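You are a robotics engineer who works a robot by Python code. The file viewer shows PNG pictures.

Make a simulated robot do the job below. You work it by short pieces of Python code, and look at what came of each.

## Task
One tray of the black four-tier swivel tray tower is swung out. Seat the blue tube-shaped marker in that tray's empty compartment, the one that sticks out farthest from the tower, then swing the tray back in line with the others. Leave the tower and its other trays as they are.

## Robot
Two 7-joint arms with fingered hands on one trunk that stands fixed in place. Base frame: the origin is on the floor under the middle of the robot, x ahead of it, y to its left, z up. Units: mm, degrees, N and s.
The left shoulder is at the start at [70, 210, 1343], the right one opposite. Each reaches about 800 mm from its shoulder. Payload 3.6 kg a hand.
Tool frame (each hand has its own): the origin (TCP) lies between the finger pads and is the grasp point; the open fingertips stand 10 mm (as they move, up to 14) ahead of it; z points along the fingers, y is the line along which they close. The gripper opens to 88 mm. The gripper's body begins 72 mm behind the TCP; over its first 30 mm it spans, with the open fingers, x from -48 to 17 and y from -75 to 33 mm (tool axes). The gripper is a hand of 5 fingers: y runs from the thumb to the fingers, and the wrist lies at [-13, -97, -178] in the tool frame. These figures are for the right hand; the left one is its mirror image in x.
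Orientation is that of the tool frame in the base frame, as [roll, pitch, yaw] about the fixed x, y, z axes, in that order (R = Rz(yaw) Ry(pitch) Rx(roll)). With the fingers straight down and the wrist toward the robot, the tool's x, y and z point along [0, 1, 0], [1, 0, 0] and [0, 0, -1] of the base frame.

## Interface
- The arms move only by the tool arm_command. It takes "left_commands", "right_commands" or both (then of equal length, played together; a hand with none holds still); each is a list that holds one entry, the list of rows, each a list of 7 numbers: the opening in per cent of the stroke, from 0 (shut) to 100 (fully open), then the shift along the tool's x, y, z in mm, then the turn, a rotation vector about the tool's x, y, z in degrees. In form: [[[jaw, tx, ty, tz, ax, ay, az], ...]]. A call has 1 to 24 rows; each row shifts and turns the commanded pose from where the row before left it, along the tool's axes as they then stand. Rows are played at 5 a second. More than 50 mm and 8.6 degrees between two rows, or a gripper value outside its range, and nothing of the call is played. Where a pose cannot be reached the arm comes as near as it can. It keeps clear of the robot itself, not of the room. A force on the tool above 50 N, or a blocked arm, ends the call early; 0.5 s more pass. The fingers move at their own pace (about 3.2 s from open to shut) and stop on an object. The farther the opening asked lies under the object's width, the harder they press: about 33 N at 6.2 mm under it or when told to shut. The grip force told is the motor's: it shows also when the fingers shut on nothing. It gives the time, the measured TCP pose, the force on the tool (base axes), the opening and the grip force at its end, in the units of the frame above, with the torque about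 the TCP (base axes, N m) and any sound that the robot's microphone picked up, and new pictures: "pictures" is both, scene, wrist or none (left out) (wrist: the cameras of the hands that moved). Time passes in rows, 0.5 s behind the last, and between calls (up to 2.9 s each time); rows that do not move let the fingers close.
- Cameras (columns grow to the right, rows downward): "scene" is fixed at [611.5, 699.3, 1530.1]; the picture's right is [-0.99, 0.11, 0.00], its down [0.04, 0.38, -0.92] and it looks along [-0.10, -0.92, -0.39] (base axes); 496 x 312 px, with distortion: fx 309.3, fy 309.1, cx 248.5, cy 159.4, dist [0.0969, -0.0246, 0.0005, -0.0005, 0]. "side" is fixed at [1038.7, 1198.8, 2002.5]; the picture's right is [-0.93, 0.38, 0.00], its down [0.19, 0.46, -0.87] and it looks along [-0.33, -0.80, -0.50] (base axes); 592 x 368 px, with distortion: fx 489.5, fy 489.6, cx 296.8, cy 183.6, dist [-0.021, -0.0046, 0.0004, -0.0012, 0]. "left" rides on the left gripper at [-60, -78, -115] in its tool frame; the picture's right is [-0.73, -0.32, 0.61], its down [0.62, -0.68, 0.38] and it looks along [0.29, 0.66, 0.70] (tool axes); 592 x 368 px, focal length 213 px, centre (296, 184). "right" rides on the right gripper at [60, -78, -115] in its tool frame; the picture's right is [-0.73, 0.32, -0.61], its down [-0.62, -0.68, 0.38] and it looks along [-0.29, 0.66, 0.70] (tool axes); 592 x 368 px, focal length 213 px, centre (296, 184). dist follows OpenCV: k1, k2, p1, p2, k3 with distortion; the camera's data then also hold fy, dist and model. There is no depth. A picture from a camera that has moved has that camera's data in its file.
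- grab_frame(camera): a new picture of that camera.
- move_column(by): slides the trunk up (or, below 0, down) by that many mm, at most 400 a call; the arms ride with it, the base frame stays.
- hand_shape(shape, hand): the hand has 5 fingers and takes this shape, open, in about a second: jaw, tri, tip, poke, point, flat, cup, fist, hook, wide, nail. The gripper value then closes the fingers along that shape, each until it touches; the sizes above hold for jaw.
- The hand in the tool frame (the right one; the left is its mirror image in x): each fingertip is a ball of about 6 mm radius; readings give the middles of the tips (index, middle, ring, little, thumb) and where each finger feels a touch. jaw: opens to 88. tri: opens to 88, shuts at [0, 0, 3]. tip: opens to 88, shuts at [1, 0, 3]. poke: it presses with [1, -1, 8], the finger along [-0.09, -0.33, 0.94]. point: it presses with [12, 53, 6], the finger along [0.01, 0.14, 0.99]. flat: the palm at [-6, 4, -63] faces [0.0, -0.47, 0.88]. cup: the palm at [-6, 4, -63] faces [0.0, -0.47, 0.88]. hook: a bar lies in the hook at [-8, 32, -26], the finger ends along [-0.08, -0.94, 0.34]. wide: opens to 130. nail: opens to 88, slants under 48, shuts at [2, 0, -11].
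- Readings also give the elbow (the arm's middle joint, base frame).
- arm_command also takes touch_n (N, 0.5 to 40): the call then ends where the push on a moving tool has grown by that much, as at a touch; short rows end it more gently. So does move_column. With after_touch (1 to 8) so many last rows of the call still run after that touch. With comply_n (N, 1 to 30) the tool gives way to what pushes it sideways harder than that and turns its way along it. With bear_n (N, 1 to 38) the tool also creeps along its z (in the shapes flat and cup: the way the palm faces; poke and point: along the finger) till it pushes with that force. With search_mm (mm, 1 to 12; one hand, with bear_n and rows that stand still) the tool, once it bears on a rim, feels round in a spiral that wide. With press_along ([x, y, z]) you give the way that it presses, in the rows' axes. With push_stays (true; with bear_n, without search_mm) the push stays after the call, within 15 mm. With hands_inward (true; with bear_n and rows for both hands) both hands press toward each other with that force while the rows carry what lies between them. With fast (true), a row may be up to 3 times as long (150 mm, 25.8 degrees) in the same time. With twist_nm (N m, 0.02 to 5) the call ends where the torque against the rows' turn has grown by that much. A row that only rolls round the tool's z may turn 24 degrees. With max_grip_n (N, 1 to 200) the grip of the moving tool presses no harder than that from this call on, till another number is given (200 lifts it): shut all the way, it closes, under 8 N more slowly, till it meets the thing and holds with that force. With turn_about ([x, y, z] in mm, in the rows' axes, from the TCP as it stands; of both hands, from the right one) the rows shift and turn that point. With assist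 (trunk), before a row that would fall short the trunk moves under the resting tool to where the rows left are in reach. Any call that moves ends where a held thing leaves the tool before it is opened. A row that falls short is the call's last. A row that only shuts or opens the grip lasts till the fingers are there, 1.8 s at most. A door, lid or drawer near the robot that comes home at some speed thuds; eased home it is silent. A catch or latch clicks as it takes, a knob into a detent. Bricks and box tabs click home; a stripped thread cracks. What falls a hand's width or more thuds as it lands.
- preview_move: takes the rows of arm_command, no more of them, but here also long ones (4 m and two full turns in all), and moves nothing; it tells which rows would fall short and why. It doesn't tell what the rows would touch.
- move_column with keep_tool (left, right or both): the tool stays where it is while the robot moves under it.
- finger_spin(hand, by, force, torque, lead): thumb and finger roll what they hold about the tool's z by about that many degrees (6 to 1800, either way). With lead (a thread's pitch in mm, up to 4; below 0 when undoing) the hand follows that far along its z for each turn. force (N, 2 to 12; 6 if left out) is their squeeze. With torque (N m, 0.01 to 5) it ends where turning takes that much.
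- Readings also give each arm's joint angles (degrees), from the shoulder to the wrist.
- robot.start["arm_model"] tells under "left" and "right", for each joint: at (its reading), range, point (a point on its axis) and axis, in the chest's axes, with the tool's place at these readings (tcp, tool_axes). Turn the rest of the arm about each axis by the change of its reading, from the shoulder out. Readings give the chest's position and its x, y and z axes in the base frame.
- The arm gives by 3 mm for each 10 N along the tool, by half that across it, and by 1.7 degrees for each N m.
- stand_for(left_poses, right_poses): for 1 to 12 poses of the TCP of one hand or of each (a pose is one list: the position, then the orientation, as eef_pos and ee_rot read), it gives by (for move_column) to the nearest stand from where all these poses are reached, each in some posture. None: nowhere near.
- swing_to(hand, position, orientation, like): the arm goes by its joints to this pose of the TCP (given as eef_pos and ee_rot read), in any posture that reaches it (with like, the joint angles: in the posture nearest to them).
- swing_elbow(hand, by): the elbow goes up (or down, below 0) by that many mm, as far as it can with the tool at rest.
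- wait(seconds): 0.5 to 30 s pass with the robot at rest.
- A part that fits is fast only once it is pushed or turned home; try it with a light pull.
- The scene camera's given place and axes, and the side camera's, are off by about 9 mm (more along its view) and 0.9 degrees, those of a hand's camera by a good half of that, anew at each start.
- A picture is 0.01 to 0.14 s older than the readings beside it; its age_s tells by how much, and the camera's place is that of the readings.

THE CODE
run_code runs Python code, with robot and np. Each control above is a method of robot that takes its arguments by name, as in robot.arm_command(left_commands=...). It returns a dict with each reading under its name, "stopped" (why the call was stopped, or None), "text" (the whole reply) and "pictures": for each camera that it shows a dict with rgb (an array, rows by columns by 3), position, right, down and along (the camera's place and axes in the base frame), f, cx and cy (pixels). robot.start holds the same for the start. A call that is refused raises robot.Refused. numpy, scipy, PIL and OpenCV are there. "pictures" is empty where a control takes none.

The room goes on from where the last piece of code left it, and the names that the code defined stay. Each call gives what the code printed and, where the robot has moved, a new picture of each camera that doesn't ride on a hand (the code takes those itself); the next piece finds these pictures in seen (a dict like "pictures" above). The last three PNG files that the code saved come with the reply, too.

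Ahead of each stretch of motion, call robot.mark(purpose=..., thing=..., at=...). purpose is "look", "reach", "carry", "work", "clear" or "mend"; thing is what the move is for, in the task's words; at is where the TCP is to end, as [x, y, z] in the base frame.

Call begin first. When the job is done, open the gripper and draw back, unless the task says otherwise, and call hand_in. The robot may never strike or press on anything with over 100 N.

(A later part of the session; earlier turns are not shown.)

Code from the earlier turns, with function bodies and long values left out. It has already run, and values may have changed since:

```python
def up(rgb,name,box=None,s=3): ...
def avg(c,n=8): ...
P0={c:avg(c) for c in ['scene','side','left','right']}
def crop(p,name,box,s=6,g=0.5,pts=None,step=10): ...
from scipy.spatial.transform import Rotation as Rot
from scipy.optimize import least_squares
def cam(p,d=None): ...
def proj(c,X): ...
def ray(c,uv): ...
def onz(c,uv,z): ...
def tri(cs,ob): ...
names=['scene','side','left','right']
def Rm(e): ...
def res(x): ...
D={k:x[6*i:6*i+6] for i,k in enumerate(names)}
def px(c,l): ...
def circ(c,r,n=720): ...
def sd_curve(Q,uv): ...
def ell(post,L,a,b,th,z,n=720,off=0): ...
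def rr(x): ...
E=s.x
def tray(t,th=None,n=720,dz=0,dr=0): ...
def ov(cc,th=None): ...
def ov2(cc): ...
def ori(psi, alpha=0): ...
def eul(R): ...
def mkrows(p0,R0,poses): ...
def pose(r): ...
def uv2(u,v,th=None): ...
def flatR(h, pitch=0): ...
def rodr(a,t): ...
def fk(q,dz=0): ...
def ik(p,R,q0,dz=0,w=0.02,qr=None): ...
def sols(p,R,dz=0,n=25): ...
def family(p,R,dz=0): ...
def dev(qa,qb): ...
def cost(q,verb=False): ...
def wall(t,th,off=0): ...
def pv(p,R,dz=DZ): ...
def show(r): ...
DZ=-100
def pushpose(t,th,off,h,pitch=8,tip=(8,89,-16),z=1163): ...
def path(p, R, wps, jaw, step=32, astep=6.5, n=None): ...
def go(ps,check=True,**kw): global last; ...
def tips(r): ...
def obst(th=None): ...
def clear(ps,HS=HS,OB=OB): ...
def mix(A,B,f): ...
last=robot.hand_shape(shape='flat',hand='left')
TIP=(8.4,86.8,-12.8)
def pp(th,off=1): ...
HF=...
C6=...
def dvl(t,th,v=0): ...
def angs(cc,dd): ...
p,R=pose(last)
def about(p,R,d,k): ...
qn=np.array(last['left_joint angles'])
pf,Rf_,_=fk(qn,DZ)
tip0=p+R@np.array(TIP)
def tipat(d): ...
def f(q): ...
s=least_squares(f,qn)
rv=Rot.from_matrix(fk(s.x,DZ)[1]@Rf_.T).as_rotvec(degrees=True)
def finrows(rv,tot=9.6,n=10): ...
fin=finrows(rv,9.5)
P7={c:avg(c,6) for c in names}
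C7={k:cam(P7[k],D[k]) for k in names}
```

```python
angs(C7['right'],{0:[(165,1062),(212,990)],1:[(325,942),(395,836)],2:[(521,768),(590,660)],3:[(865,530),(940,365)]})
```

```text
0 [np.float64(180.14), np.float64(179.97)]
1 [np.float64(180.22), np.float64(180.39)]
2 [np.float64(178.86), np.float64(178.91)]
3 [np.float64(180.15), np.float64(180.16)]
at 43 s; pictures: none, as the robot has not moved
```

```python
p,R=pose(last)
fin=[(100,*about(p,R,d,0)) for d in (0.4,0.85,1.2,1.4)]
robot.mark(purpose='work',thing='swung-out tray',at=[float(a) for a in fin[-1][1]])
r=go(fin,touch_n=4)
P7={c:avg(c,6) for c in ['right']}
C7={k:cam(P7[k],D[k]) for k in P7}
crop(P7['right'],'a.png',(210,80,360,230),8,0.45,pts=[(c,proj(C7['right'],dvl(t,th,3))) for t,th,c in [(0,178.7,'red'),(1,178.7,'cyan'),(2,178.7,'orange'),(3,178.7,'lime')]])
p,R=pose(last)
ret=path(p,R,[(p+[-10,30,0],R),(p+[-40,190,15],Rot.from_euler('z',8,degrees=True).as_matrix()@R)],100,step=25)
print(robot.preview_move(left_commands=[mkrows(p,R,ret)])['text'],clear(ret[1:],HF,obst(179)))
```

```text
stopped: None
  t 44.1
  left_eef_pos [480.4, -122.7, 1178.8]
  left_ee_rot [-105.0, 84.4, 171.1]
  left_ft_force [-0.6, 0.6, -0.1]
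  left_width 0.0
  left_grasp_force 0.2
  left_fingertips [[-10.1, 81.1, -20.6], [8.6, 88.9, -16.1], [27.3, 78.6, -17.0], [45.3, 63.9, -29.9], [-34.7, 47.4, -38.7]]
  left_joint angles [118.3, 13.2, -133.8, 121.3, 158.8, 56.7, 55.1]
  left_elbow [348.2, 260.2, 1371.6]
  chest position [1.9, -0.9, 1254.0]
  left_touch [[-10.8, 81.5, -15.8], None, None, None, None]
  left joints allow a turn about the tool's z of [360.0, -150.0]
every row is in reach
left fingertips at the last pose, as now bent (base frame): [[516.0, 108.0, 1196.0], [523.0, 105.0, 1176.0], [511.0, 103.0, 1159.0], [492.0, 112.0, 1142.0], [481.0, 117.0, 1223.0]] {'tips': (19, 'tray2', 0), 'palm': (92, 'tray2', 0), 'cam': (176, 'tray3', 0)}
at 44 s; pictures: scene, side, a.png
```

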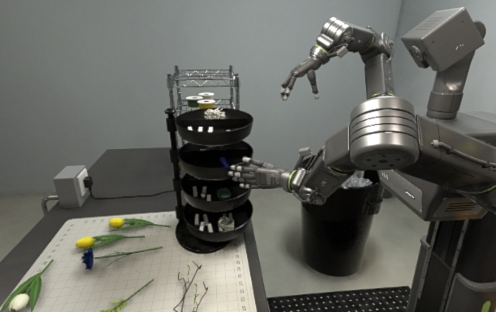

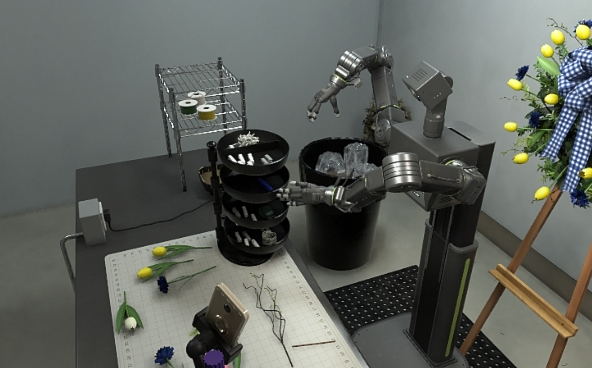

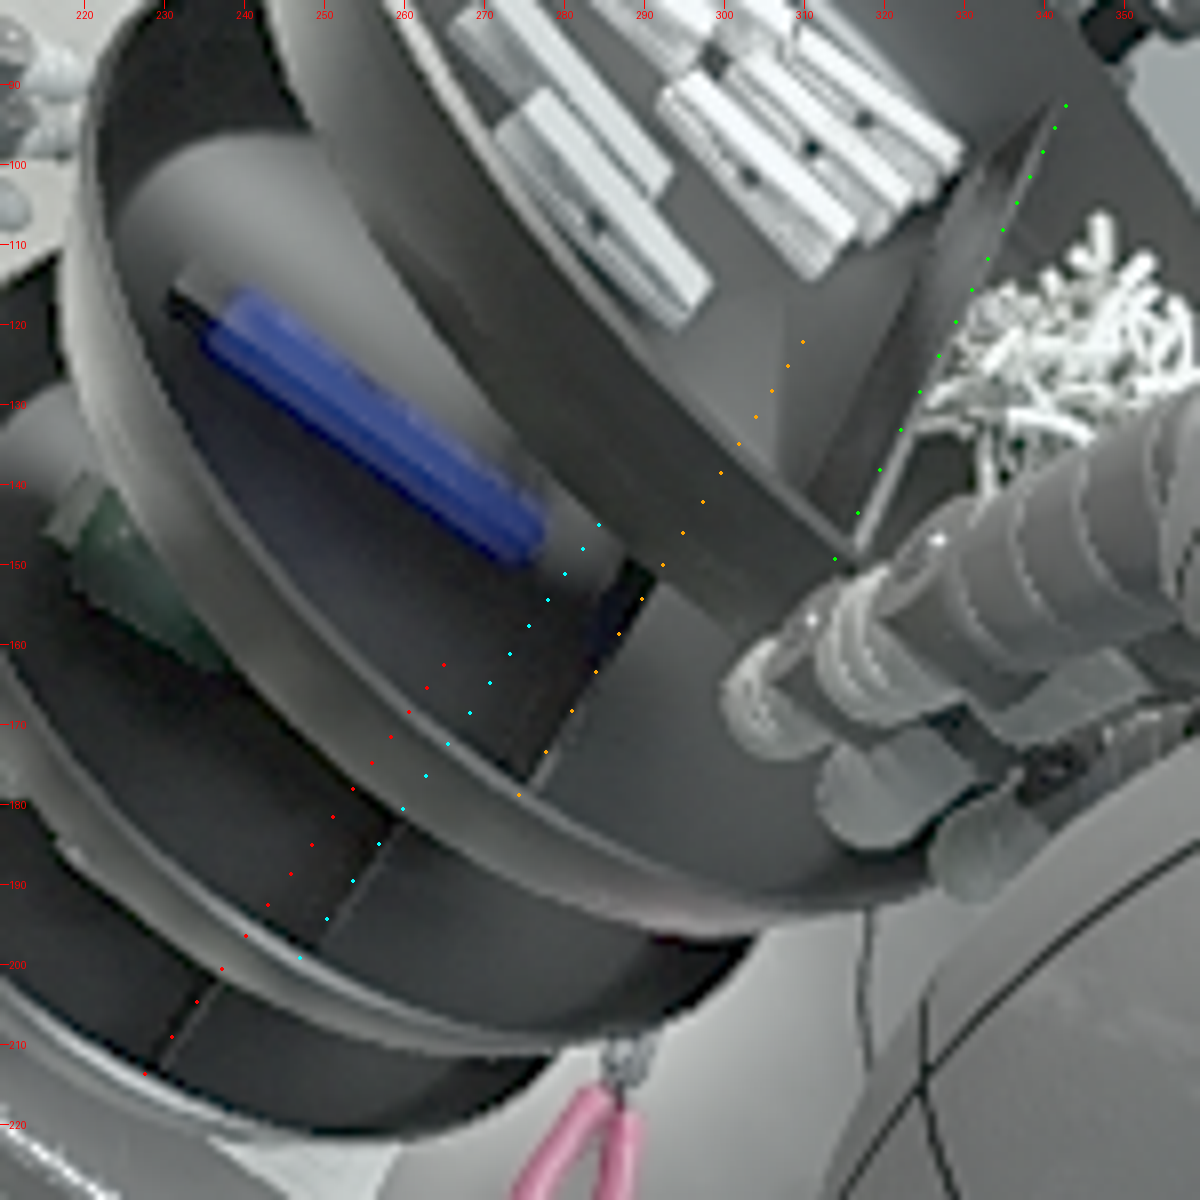

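```python
angs(C7['right'],{2:[(537,780),(600,672)]})
robot.mark(purpose='clear',thing='swung-out tray',at=[float(a) for a in ret[-1][1]])
go(ret)
P8={c:avg(c,6) for c in names}
C8={k:cam(P8[k],D[k]) for k in names}
crop(P8['right'],'a.png',(210,80,360,230),6,0.45,pts=[(c,proj(C8['right'],dvl(t,th,3))) for t,th,c in [(0,178.7,'red'),(1,178.7,'cyan'),(2,178.7,'orange'),(3,178.7,'lime')]])
crop(P8['left'],'b.png',(150,0,592,368),3,0.5,step=20)
crop({'rgb':np.hstack([P0['scene']['rgb'][80:,:290],P8['scene']['rgb'][80:,:290]])},'c.png',(0,0,580,232),3,0.6,step=50)
```

```text
2 [np.float64(179.98), np.float64(179.98)]
stopped: None
  t 46.9
  left_eef_pos [443.1, 61.5, 1194.1]
  left_ee_rot [-101.5, 84.2, -178.1]
  left_ft_force [-0.8, -0.9, 0.2]
  left_width 0.0
  left_grasp_force 0.1
  left_fingertips [[-10.1, 81.1, -20.6], [8.6, 88.9, -16.1], [27.3, 78.6, -17.0], [45.3, 63.9, -29.9], [-34.7, 47.4, -38.7]]
  left_joint angles [118.3, 61.0, -136.3, 143.6, 150.5, 42.2, 33.9]
  left_elbow [224.8, 469.7, 1305.2]
  chest position [1.9, -1.2, 1254.1]
  left hand out of reach, approached as far as the arm can row 10 (row 10: joint 4 at its end (1 is at the shoulder); short by 5.0 mm and 1.0 degrees)
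  left joints allow a turn about the tool's z of [290.0, -10.0]
at 47 s; pictures: scene, side, a.png, b.png, c.png
```

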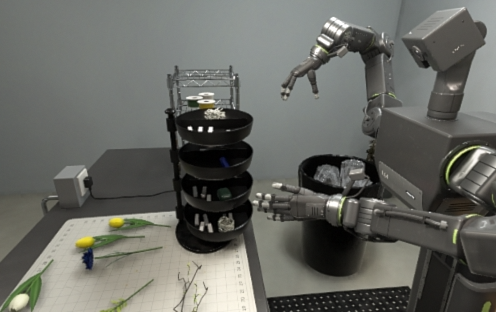

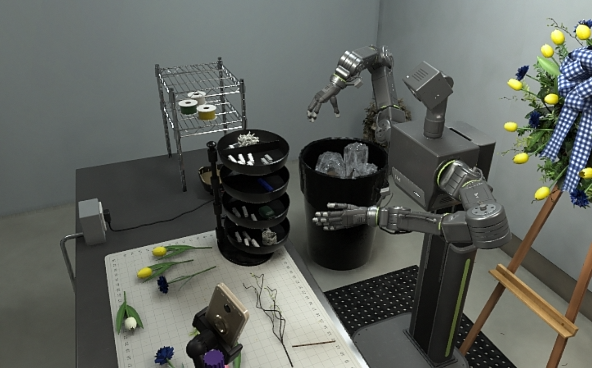

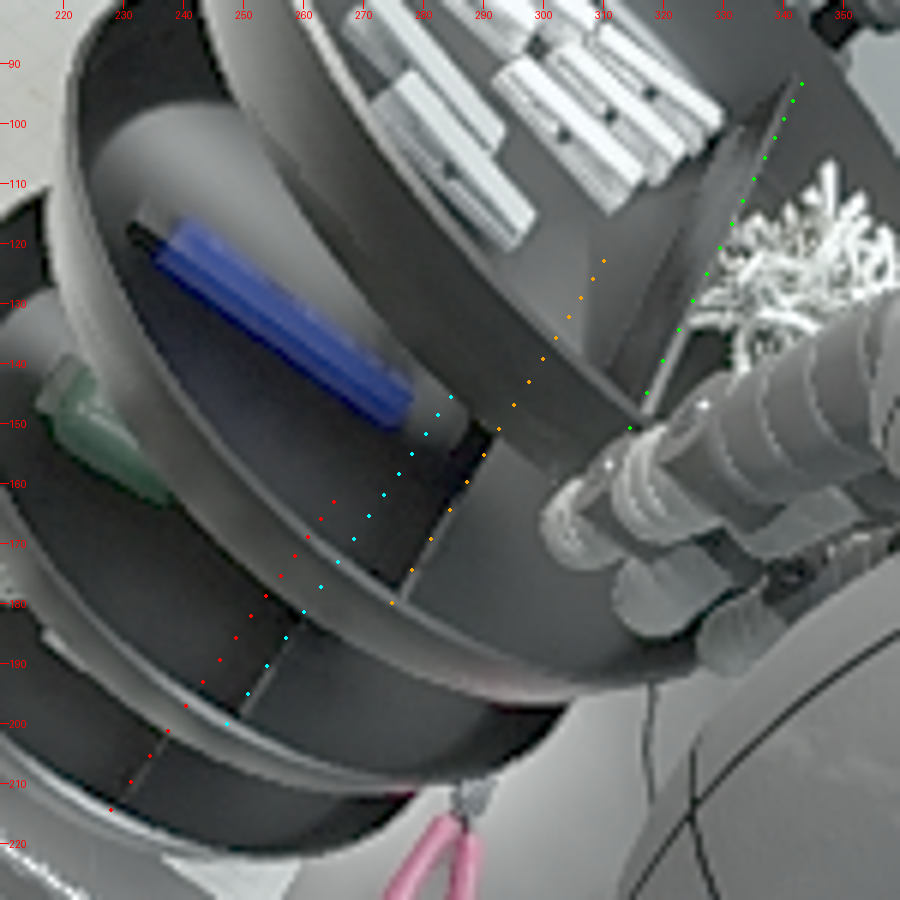

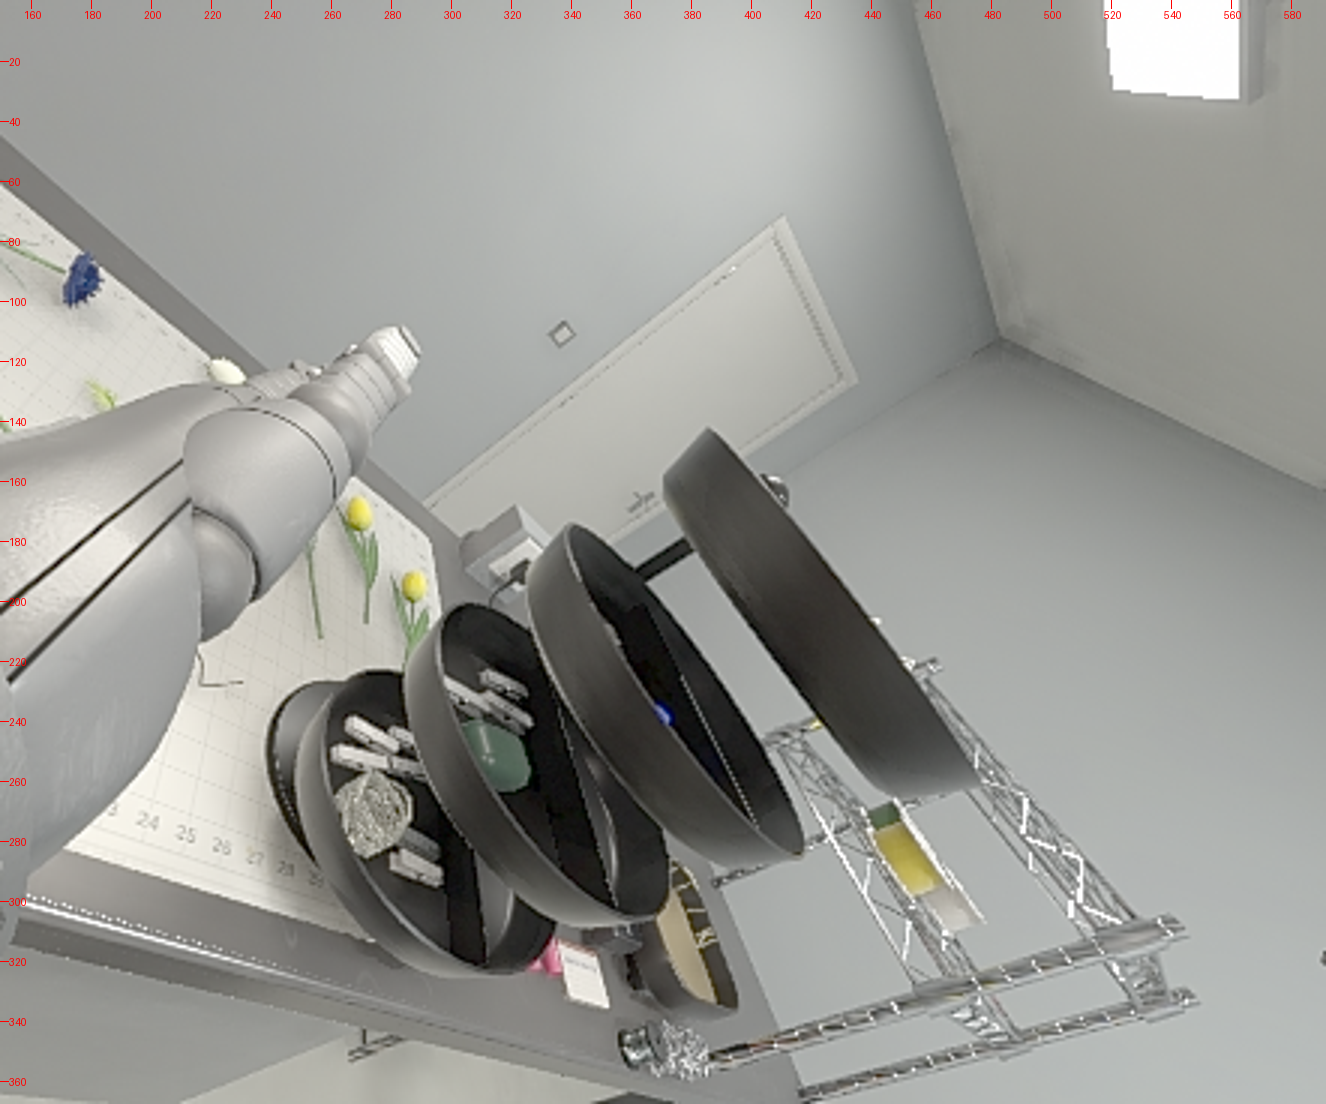

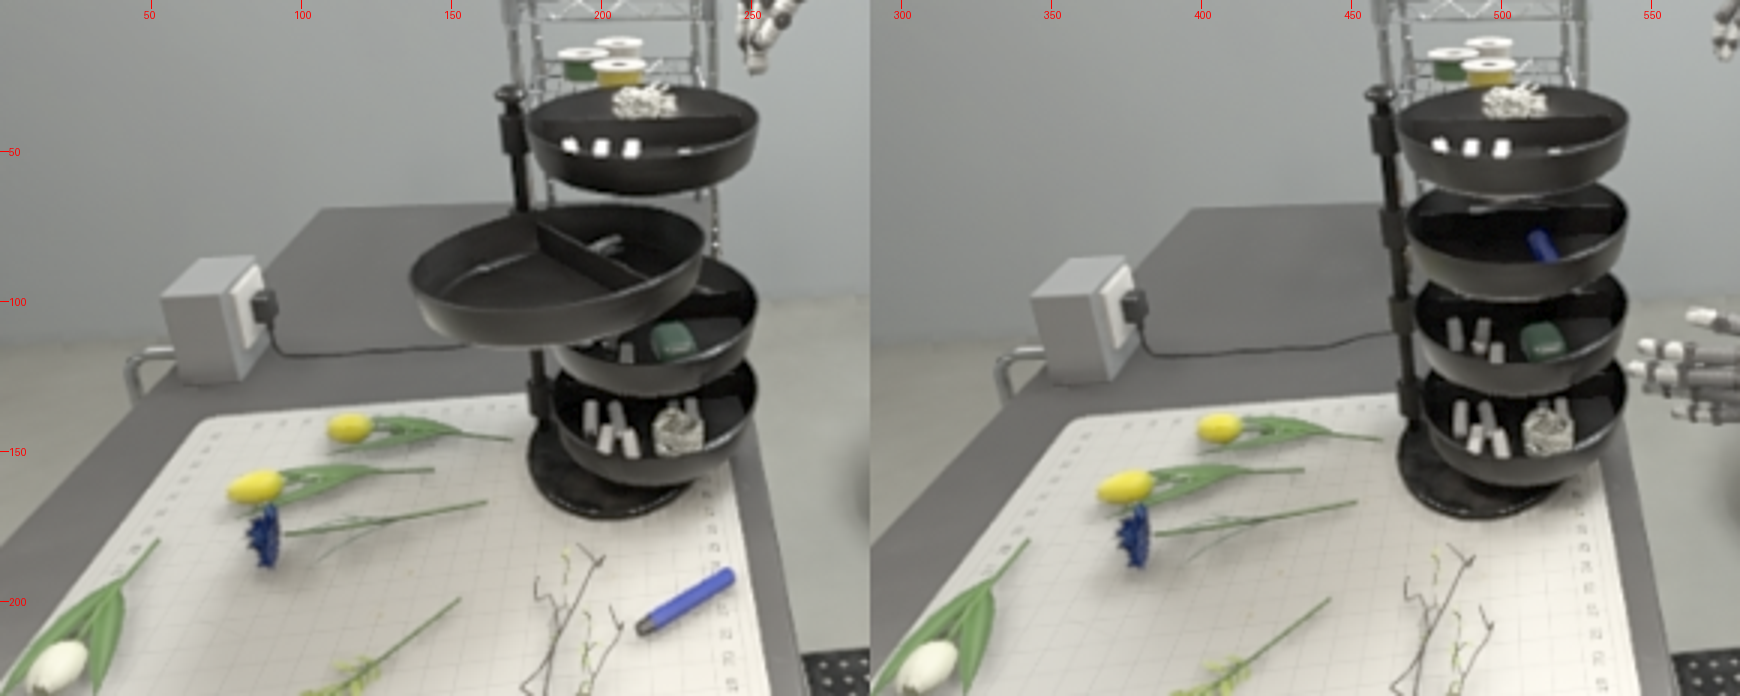

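```python
last=robot.hand_shape(shape='jaw',hand='left');show(last)
```

```text
stopped: None
  t 47.8
  left_eef_pos [443.1, 61.3, 1194.1]
  left_ee_rot [-101.5, 84.2, -178.1]
  left_ft_force [-0.2, 0.2, 0.5]
  left_width 81.8
  left_grasp_force 0.1
  left_fingertips [[-4.6, 50.4, 1.4], [9.1, 52.2, 3.4], [24.1, 53.5, -1.0], [36.9, 51.4, -18.6], [-8.4, -44.1, 2.8]]
  left_joint angles [118.3, 61.0, -136.3, 143.6, 150.4, 42.2, 33.9]
  left_elbow [226.9, 469.6, 1303.4]
  chest position [1.9, -1.3, 1254.1]
at 48 s; pictures: scene, side
```

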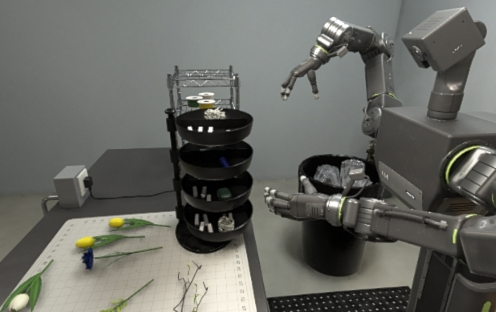

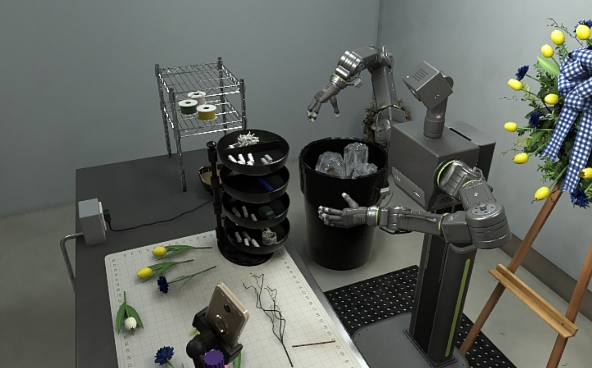

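Request:
hand_in()

```text
Handed in.
```

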